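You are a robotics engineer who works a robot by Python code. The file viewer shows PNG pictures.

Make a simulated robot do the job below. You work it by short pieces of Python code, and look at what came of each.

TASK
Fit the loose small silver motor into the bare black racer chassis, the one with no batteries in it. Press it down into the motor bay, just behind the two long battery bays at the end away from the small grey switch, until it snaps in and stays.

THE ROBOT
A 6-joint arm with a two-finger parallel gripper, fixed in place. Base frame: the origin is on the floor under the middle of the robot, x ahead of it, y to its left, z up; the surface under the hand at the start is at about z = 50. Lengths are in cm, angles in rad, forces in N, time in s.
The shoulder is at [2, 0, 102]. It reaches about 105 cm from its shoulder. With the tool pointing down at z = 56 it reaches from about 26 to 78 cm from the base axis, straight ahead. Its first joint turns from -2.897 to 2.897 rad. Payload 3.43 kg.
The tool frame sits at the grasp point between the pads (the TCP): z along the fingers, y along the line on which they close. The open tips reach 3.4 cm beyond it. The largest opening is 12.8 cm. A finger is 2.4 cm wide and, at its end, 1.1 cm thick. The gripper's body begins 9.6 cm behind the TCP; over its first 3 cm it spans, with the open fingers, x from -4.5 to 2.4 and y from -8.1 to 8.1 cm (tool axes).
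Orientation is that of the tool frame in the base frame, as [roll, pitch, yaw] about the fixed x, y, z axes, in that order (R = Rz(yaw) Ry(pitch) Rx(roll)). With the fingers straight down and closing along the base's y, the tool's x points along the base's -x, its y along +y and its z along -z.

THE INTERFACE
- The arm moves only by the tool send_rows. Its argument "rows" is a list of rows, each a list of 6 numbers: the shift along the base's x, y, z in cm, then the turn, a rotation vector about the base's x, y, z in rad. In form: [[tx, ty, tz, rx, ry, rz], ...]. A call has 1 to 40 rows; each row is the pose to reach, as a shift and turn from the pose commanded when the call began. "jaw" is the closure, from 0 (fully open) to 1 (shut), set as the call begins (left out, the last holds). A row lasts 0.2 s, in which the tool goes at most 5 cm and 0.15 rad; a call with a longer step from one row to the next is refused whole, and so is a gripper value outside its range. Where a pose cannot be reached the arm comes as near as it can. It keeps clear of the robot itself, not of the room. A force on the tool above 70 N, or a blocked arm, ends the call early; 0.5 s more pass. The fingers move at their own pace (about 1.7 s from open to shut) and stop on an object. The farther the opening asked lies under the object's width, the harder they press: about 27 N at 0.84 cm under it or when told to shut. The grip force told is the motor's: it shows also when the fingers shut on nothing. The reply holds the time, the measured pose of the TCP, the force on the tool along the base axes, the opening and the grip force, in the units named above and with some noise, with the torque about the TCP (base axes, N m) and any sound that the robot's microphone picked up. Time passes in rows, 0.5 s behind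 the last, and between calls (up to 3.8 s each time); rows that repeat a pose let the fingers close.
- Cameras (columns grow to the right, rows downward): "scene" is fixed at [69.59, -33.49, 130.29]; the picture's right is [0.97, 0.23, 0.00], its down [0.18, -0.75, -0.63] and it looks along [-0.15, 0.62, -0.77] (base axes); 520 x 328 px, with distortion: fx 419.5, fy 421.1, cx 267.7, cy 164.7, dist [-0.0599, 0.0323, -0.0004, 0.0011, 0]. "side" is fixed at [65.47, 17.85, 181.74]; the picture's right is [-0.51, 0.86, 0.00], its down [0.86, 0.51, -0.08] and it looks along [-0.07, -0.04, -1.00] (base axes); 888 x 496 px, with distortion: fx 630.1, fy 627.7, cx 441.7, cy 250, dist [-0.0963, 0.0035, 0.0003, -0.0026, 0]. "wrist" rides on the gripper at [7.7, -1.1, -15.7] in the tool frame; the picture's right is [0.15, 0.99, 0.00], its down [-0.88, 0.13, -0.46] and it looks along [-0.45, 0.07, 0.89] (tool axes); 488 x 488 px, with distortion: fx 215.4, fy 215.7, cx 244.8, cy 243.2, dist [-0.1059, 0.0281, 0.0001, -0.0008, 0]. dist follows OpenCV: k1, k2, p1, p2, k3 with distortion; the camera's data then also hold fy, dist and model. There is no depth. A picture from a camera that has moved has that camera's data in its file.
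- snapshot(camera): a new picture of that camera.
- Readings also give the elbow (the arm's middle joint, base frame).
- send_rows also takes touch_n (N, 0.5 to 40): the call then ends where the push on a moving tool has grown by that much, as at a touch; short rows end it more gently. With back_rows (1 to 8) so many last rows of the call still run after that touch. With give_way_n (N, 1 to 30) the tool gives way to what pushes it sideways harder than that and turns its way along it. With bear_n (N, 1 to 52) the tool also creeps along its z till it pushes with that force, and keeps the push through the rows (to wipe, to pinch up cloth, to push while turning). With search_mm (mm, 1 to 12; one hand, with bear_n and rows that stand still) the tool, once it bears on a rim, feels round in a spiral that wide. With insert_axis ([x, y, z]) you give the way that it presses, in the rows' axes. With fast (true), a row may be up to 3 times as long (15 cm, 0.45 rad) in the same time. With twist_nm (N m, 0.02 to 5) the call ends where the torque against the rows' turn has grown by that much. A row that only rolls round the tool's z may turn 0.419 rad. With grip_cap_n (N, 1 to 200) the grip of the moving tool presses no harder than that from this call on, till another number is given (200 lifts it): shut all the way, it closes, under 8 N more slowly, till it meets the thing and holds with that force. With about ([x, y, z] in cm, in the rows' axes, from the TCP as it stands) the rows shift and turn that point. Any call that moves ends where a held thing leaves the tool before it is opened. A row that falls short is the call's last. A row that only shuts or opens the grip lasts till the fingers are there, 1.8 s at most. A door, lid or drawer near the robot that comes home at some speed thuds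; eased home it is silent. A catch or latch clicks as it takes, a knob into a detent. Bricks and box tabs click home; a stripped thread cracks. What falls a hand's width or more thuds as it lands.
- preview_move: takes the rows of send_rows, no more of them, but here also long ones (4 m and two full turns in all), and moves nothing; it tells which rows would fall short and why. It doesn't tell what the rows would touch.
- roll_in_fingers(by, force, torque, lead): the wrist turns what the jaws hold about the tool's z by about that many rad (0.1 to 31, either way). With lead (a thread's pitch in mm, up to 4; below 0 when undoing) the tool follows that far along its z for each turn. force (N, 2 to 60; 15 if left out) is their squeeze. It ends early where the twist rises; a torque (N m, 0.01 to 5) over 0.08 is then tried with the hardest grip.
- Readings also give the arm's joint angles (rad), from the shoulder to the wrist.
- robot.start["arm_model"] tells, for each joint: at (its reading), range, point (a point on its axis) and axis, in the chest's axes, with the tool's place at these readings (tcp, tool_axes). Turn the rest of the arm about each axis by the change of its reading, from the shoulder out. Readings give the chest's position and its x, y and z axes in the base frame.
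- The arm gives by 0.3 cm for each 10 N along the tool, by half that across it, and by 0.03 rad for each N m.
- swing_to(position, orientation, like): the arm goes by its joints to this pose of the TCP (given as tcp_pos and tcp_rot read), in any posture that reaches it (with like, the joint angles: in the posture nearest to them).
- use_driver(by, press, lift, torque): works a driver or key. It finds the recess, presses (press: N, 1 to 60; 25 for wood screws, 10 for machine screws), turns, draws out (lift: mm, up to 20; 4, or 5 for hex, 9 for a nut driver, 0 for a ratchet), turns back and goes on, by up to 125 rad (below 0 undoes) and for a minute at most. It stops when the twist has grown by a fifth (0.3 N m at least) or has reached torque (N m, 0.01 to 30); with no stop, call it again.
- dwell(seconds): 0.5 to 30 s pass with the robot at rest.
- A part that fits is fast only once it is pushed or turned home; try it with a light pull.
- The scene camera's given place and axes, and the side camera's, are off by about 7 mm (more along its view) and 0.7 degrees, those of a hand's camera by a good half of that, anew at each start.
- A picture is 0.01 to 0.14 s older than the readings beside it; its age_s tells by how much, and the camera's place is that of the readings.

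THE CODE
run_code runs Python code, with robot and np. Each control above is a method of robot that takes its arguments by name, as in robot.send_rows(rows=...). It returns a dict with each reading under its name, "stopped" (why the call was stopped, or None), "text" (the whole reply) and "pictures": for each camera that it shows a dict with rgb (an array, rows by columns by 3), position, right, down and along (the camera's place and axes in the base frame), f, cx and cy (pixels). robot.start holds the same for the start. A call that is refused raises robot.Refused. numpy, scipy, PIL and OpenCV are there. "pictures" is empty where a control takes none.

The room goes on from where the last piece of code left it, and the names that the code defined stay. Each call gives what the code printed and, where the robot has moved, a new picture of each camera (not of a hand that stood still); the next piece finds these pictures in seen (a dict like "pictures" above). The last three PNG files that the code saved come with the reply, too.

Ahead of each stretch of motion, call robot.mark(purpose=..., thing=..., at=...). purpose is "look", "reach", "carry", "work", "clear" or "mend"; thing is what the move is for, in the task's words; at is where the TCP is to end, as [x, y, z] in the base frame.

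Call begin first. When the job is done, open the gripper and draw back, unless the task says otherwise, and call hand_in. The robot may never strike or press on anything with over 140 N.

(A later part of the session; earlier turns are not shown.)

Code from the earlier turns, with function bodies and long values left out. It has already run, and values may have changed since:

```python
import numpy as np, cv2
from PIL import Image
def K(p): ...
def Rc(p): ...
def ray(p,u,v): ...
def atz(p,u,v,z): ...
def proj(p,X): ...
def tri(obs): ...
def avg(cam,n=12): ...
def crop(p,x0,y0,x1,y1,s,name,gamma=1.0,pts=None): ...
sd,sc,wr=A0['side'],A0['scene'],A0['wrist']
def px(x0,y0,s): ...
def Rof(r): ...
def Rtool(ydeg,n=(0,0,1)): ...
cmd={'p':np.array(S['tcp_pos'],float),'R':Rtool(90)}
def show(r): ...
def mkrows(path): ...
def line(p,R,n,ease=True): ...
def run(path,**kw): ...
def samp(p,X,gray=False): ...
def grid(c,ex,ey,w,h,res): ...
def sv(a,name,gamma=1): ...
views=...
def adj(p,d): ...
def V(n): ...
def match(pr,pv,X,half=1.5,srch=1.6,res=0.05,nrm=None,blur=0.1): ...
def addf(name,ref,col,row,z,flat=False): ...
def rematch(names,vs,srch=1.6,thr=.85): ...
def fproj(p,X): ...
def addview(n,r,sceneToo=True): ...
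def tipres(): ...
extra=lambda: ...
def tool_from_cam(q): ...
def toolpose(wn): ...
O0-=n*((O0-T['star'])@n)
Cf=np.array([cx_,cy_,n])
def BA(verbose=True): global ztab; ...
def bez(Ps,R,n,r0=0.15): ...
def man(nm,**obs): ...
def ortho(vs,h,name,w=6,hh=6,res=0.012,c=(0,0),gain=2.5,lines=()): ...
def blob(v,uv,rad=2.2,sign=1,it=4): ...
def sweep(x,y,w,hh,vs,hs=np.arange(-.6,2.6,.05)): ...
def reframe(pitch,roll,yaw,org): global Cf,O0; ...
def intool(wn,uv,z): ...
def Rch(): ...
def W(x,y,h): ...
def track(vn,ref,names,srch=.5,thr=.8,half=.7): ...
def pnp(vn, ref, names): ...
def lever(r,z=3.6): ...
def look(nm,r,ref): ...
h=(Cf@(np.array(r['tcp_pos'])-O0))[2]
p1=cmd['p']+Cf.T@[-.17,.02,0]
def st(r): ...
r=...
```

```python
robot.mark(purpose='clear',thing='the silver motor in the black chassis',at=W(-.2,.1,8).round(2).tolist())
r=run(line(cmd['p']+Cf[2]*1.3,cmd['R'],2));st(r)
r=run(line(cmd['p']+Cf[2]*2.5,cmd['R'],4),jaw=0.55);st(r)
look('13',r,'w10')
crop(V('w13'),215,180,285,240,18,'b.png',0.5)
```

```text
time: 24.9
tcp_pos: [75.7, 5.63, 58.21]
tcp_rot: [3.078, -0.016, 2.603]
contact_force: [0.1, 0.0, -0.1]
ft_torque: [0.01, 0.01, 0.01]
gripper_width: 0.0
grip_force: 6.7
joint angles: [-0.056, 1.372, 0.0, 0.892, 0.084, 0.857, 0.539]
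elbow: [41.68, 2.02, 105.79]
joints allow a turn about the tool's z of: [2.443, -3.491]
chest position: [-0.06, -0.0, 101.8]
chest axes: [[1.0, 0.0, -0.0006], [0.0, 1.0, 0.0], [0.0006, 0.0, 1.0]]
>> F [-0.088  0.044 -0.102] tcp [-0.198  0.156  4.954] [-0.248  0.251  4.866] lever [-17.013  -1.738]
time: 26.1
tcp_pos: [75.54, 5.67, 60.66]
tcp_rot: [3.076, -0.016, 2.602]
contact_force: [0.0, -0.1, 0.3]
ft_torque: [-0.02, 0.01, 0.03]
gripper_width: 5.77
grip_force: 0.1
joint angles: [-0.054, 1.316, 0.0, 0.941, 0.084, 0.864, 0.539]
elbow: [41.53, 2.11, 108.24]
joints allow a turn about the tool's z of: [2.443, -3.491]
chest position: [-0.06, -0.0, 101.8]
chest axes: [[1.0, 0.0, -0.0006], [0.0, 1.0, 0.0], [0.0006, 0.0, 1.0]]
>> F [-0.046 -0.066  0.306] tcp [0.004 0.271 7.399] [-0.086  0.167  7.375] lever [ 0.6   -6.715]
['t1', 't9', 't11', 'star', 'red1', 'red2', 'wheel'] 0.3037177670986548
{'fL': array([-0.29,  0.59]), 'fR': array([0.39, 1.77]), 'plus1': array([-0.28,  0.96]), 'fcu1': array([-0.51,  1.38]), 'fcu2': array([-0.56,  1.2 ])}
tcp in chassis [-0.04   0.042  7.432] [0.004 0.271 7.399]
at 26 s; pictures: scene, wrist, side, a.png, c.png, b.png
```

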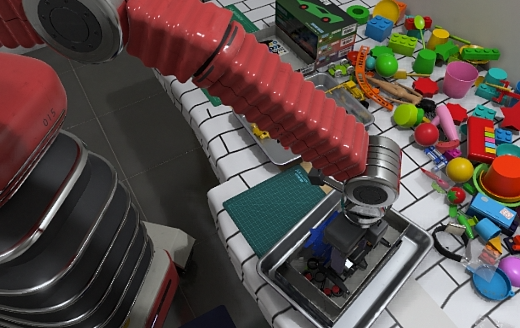

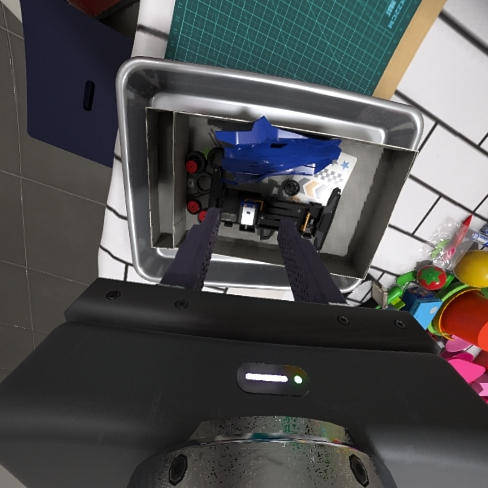

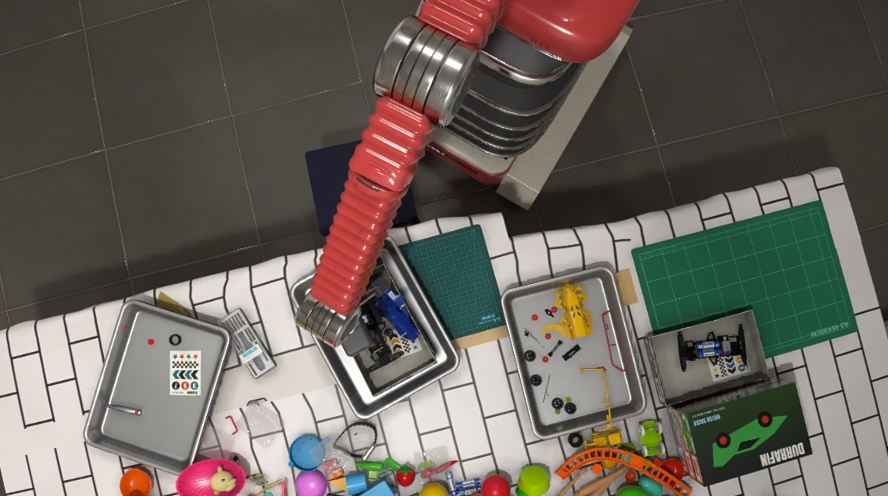

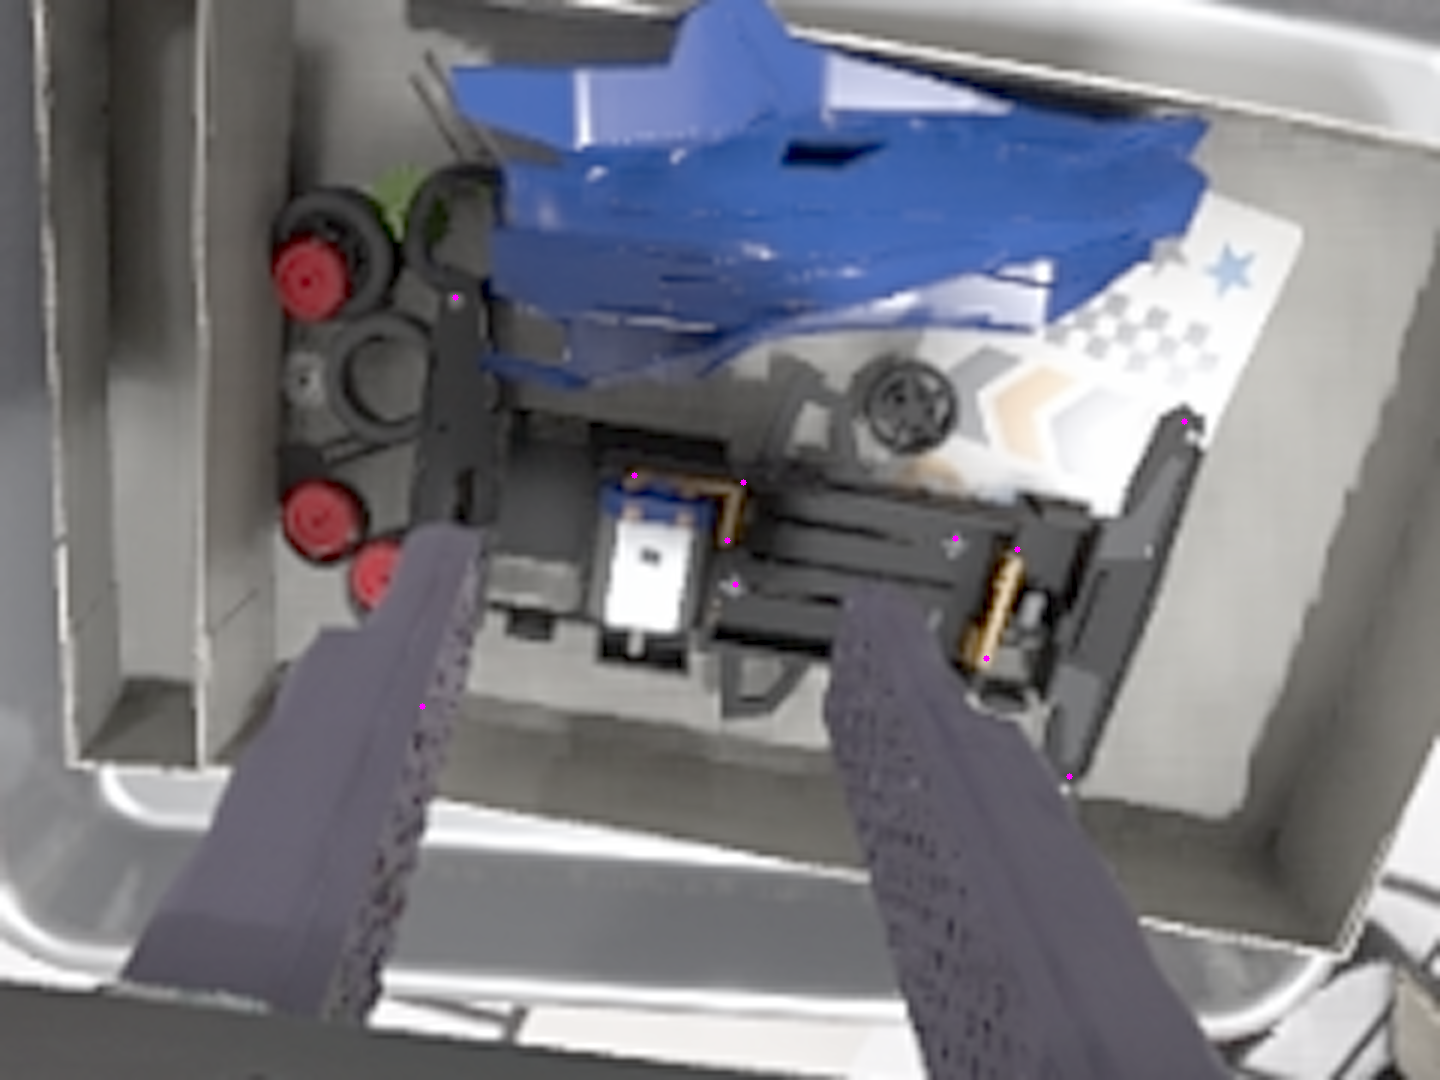

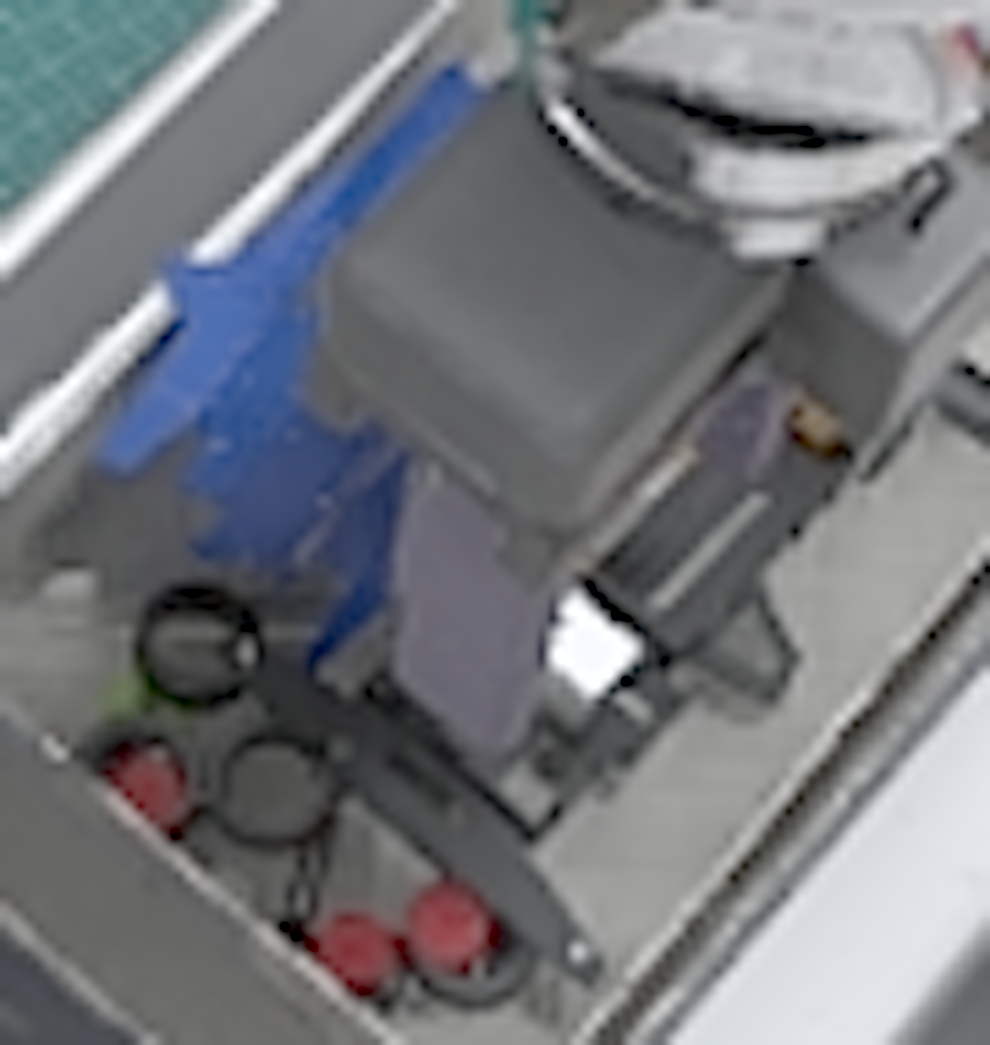

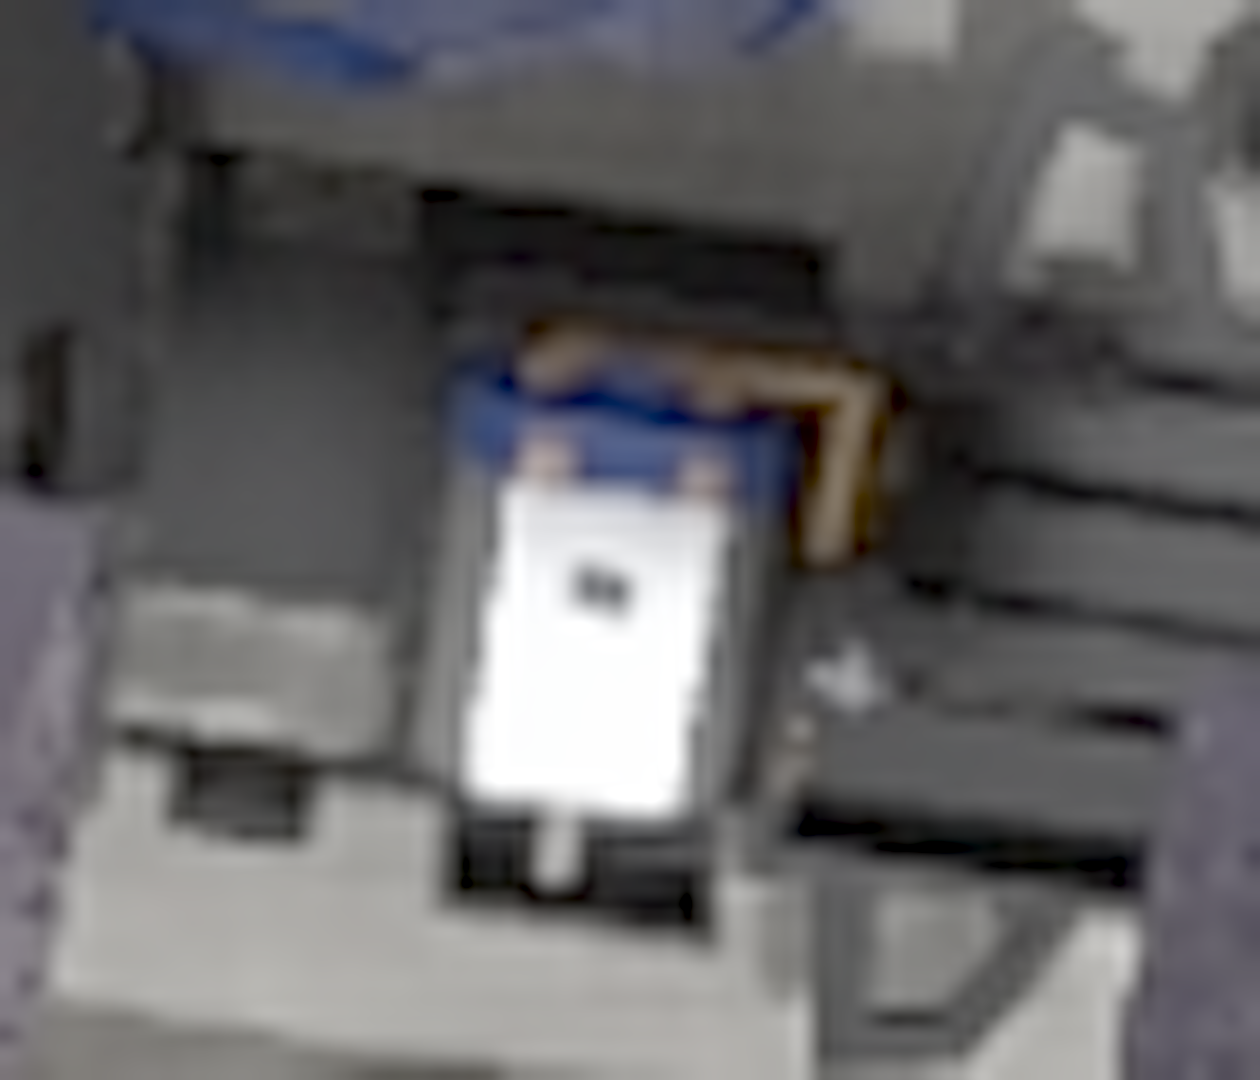

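```python
w18=px(215,180,18);s11=px(295,205,11)
for nm,u,v in[('endL',w18(467,800),s11(592,700)),('endR',w18(685,820),s11(643,650)),('shaft tip',w18(556,888),s11(648,719))]:
    X,e=tri([(V('w13'),*u),(V('scene13'),*v)]);print(nm,Cf@(X-O0),e)
def onh(v,uv,h):
    o,d=ray(V(v),*uv);o=Cf@(o-O0);d=Cf@d;return o+d*(h-o[2])/d[2]
w9_=px(205,175,13)
print('after',onh('w13',w18(601,587),1.08)-onh('w13',w18(555,358),.7))
print('before',onh('w9',w9_(613,650),1.08)-onh('w9',w9_(578,457),.7))
Image.fromarray(np.hstack([ortho([v],0.7,None,res=.008) for v in('w9','w13')])).save('a.png')
```

```text
endL [-1.402 -0.659  1.174] [0.02, 0.02]
endR [-1.439  0.744  0.996] [0.06, 0.06]
shaft tip [-2.234  0.025  0.439] [0.03, 0.03]
after [-1.258  0.458  0.38 ]
before [-1.309  0.452  0.38 ]
at 26 s; pictures: a.png
```

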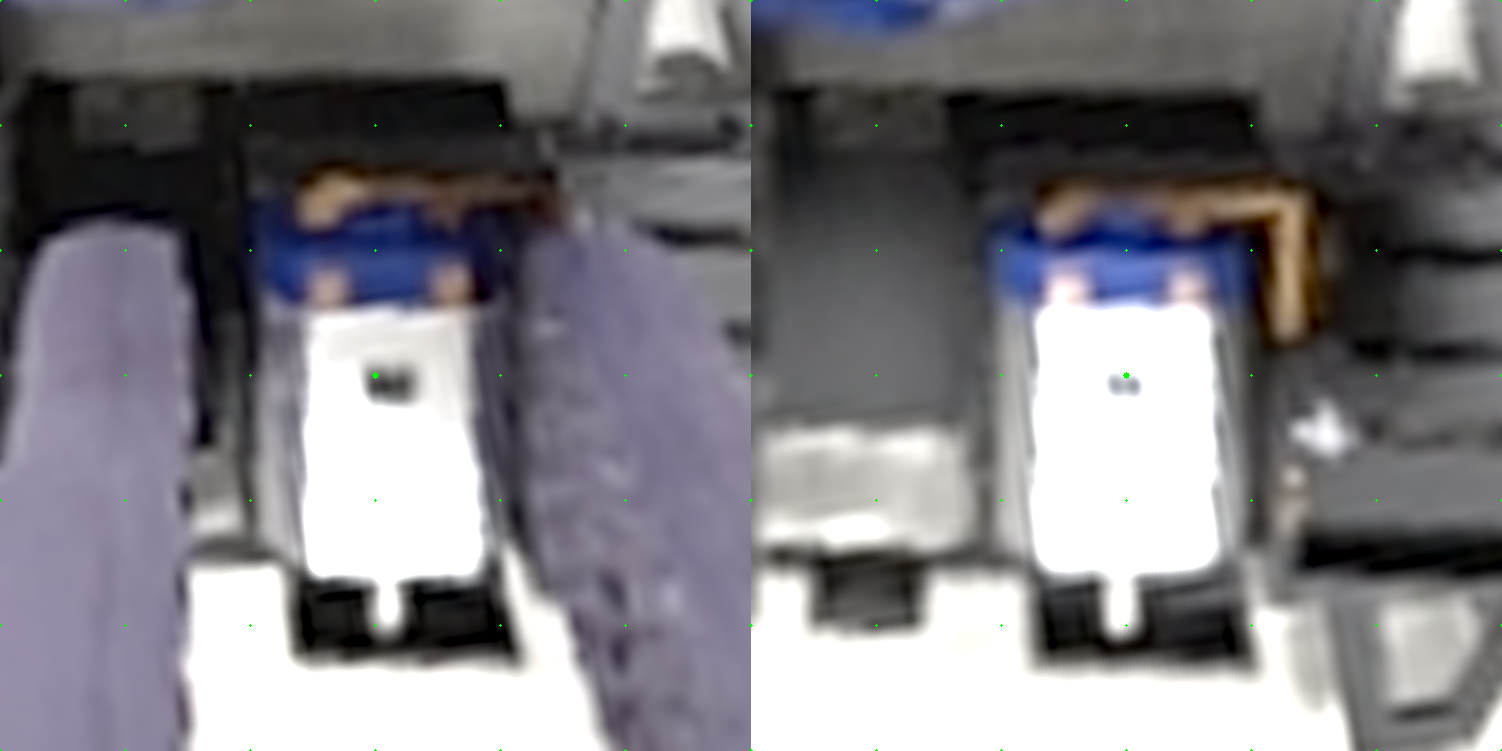

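```python
E=np.array([63,12,74.])
robot.mark(purpose='clear',thing='the black chassis with the motor fitted',at=E.tolist())
path=bez([cmd['p'],cmd['p']+Cf[2]*10,E],Rtool(62),10)
print(robot.preview_move(rows=mkrows(path))['text'])
r=run(path,jaw=0.3)
addview('14',r)
crop(V('scene14'),295,210,400,305,11,'a.png',0.55)
crop(V('side14'),325,270,425,380,10,'b.png',0.55)
d=np.abs(views['scene14']['p']['rgb']-sc['rgb']).mean(2);sv(cv2.resize(d*3,None,fx=2,fy=2),'c.png')
```

```text
every row is in reach
time: 28.3
tcp_pos: [62.66, 11.96, 73.24]
tcp_rot: [-3.141, 0.003, 2.65]
contact_force: [-0.1, -0.1, 0.3]
ft_torque: [-0.04, 0.01, -0.03]
gripper_width: 8.93
grip_force: 0.1
joint angles: [-0.197, 0.834, 0.0, 1.581, -0.003, 0.724, 0.693]
elbow: [33.37, 6.4, 125.99]
joints allow a turn about the tool's z of: [2.269, -3.665]
chest position: [-0.07, -0.0, 101.8]
chest axes: [[1.0, 0.0, -0.0005], [0.0, 1.0, 0.0], [0.0005, 0.0, 1.0]]
at 28 s; pictures: scene, wrist, side, a.png, b.png, c.png
```

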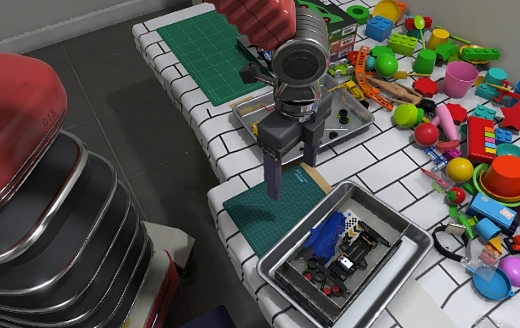

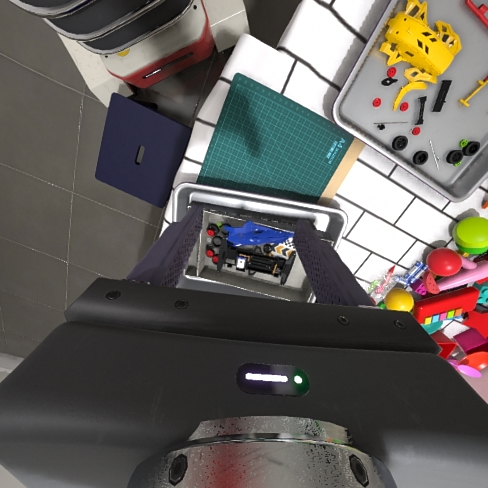

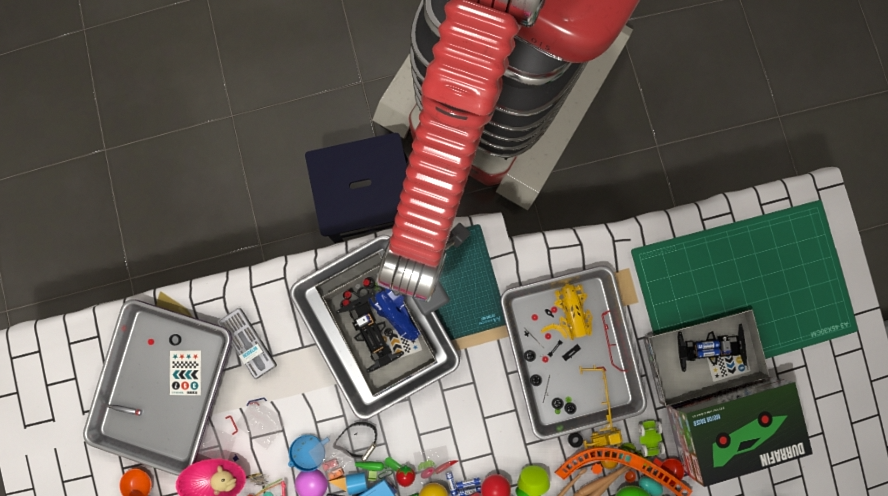

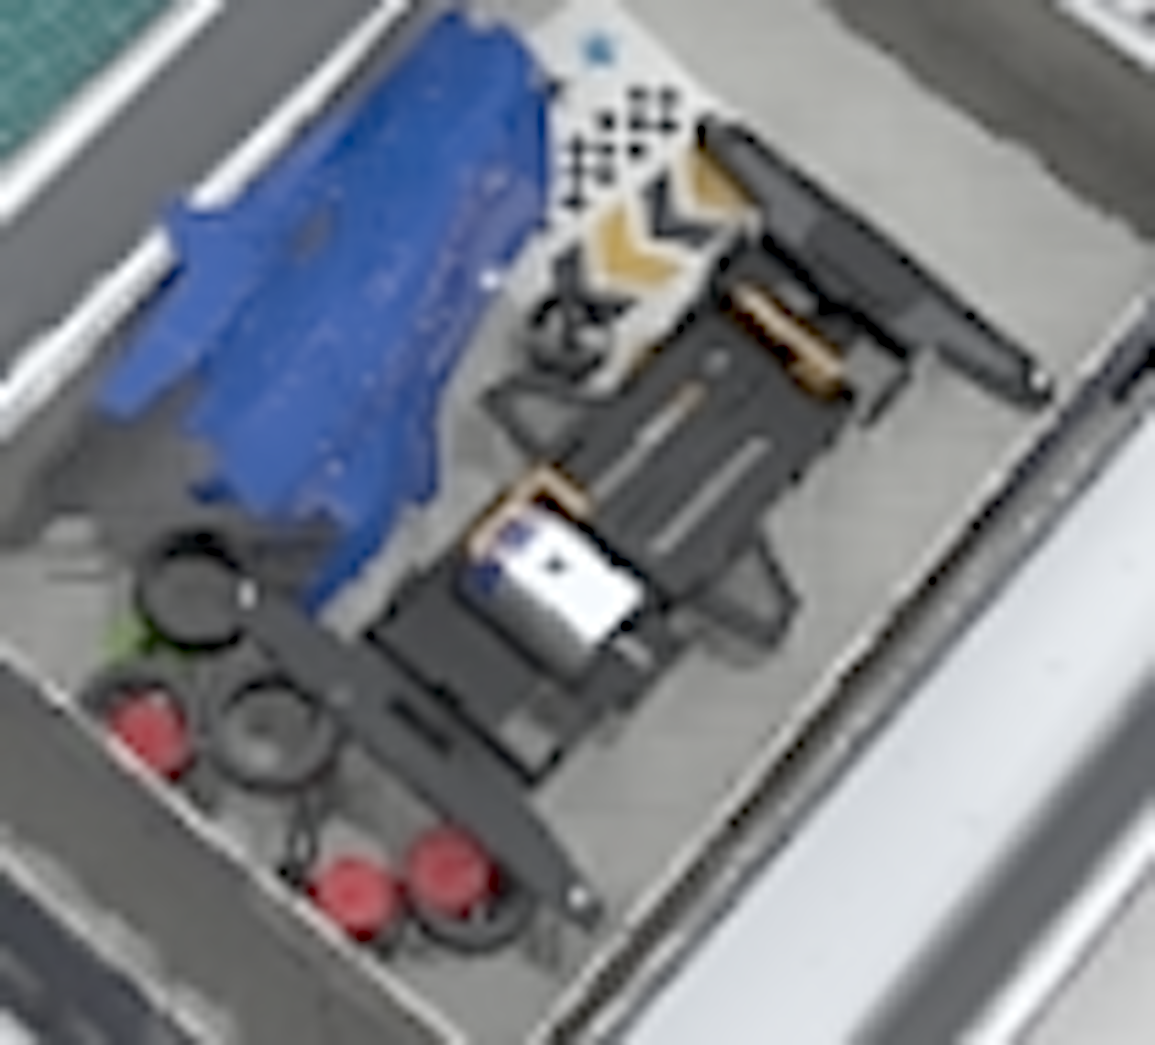

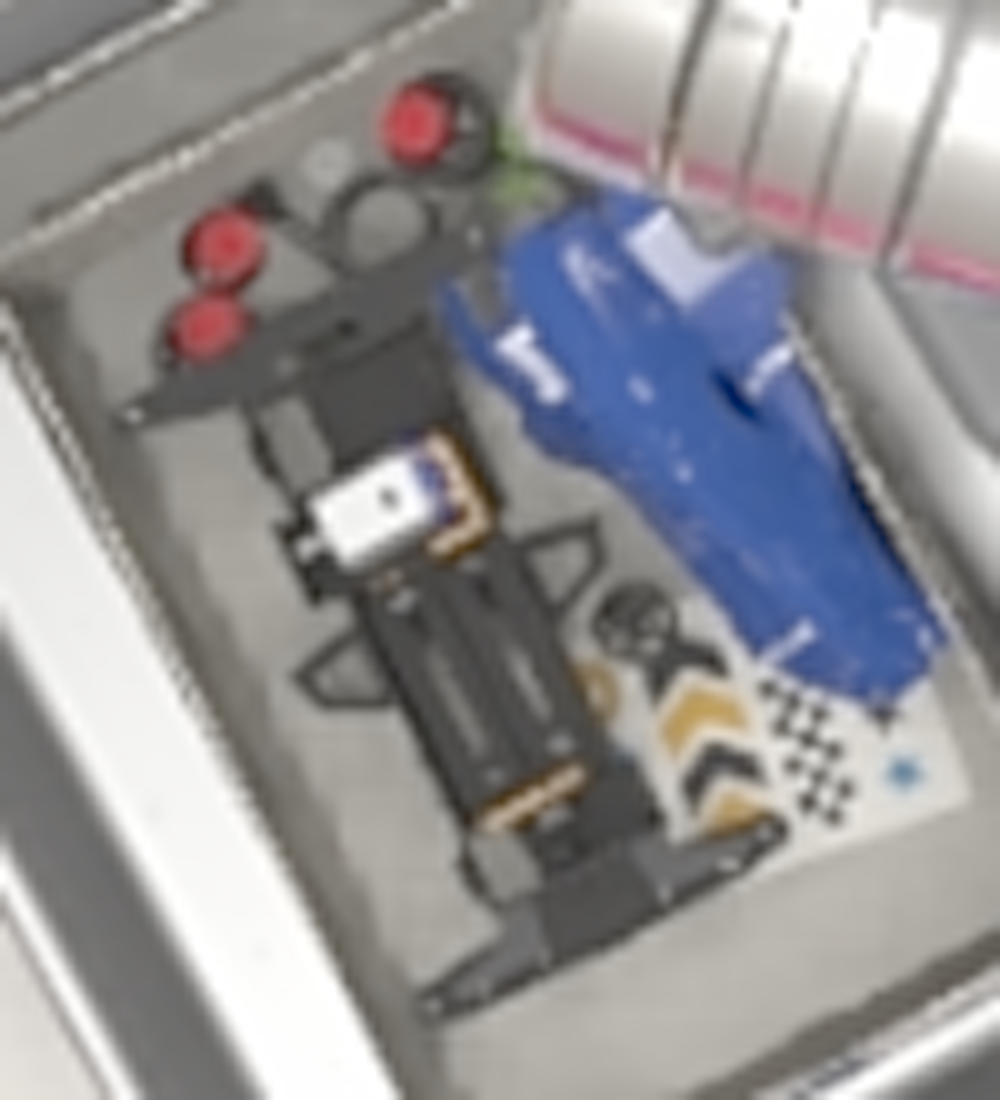

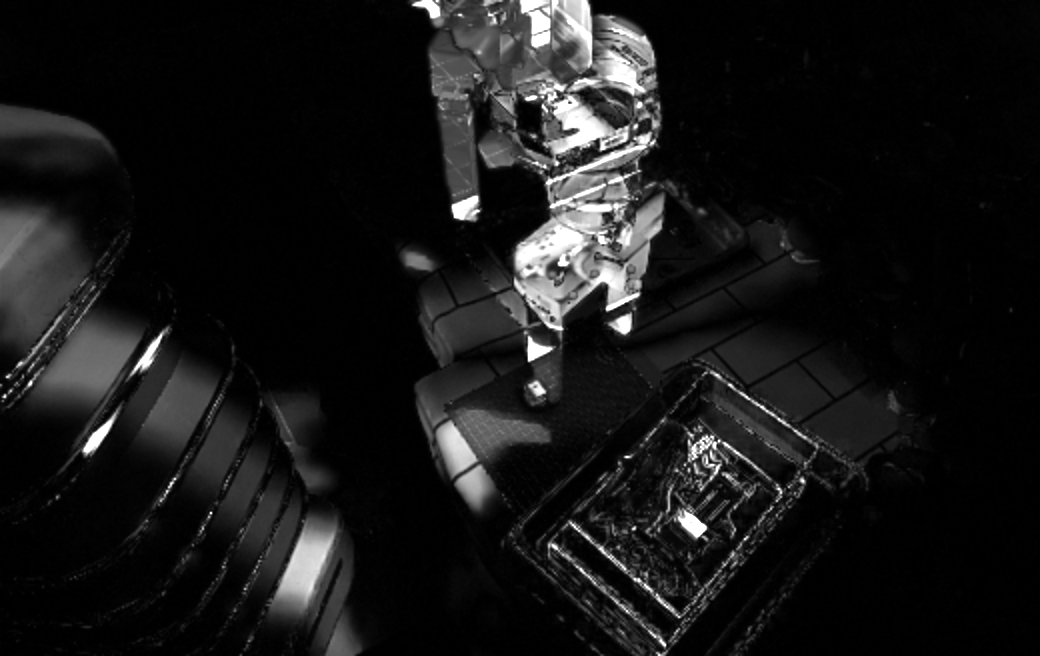

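Request:
hand_in()

```text
Handed in.
```

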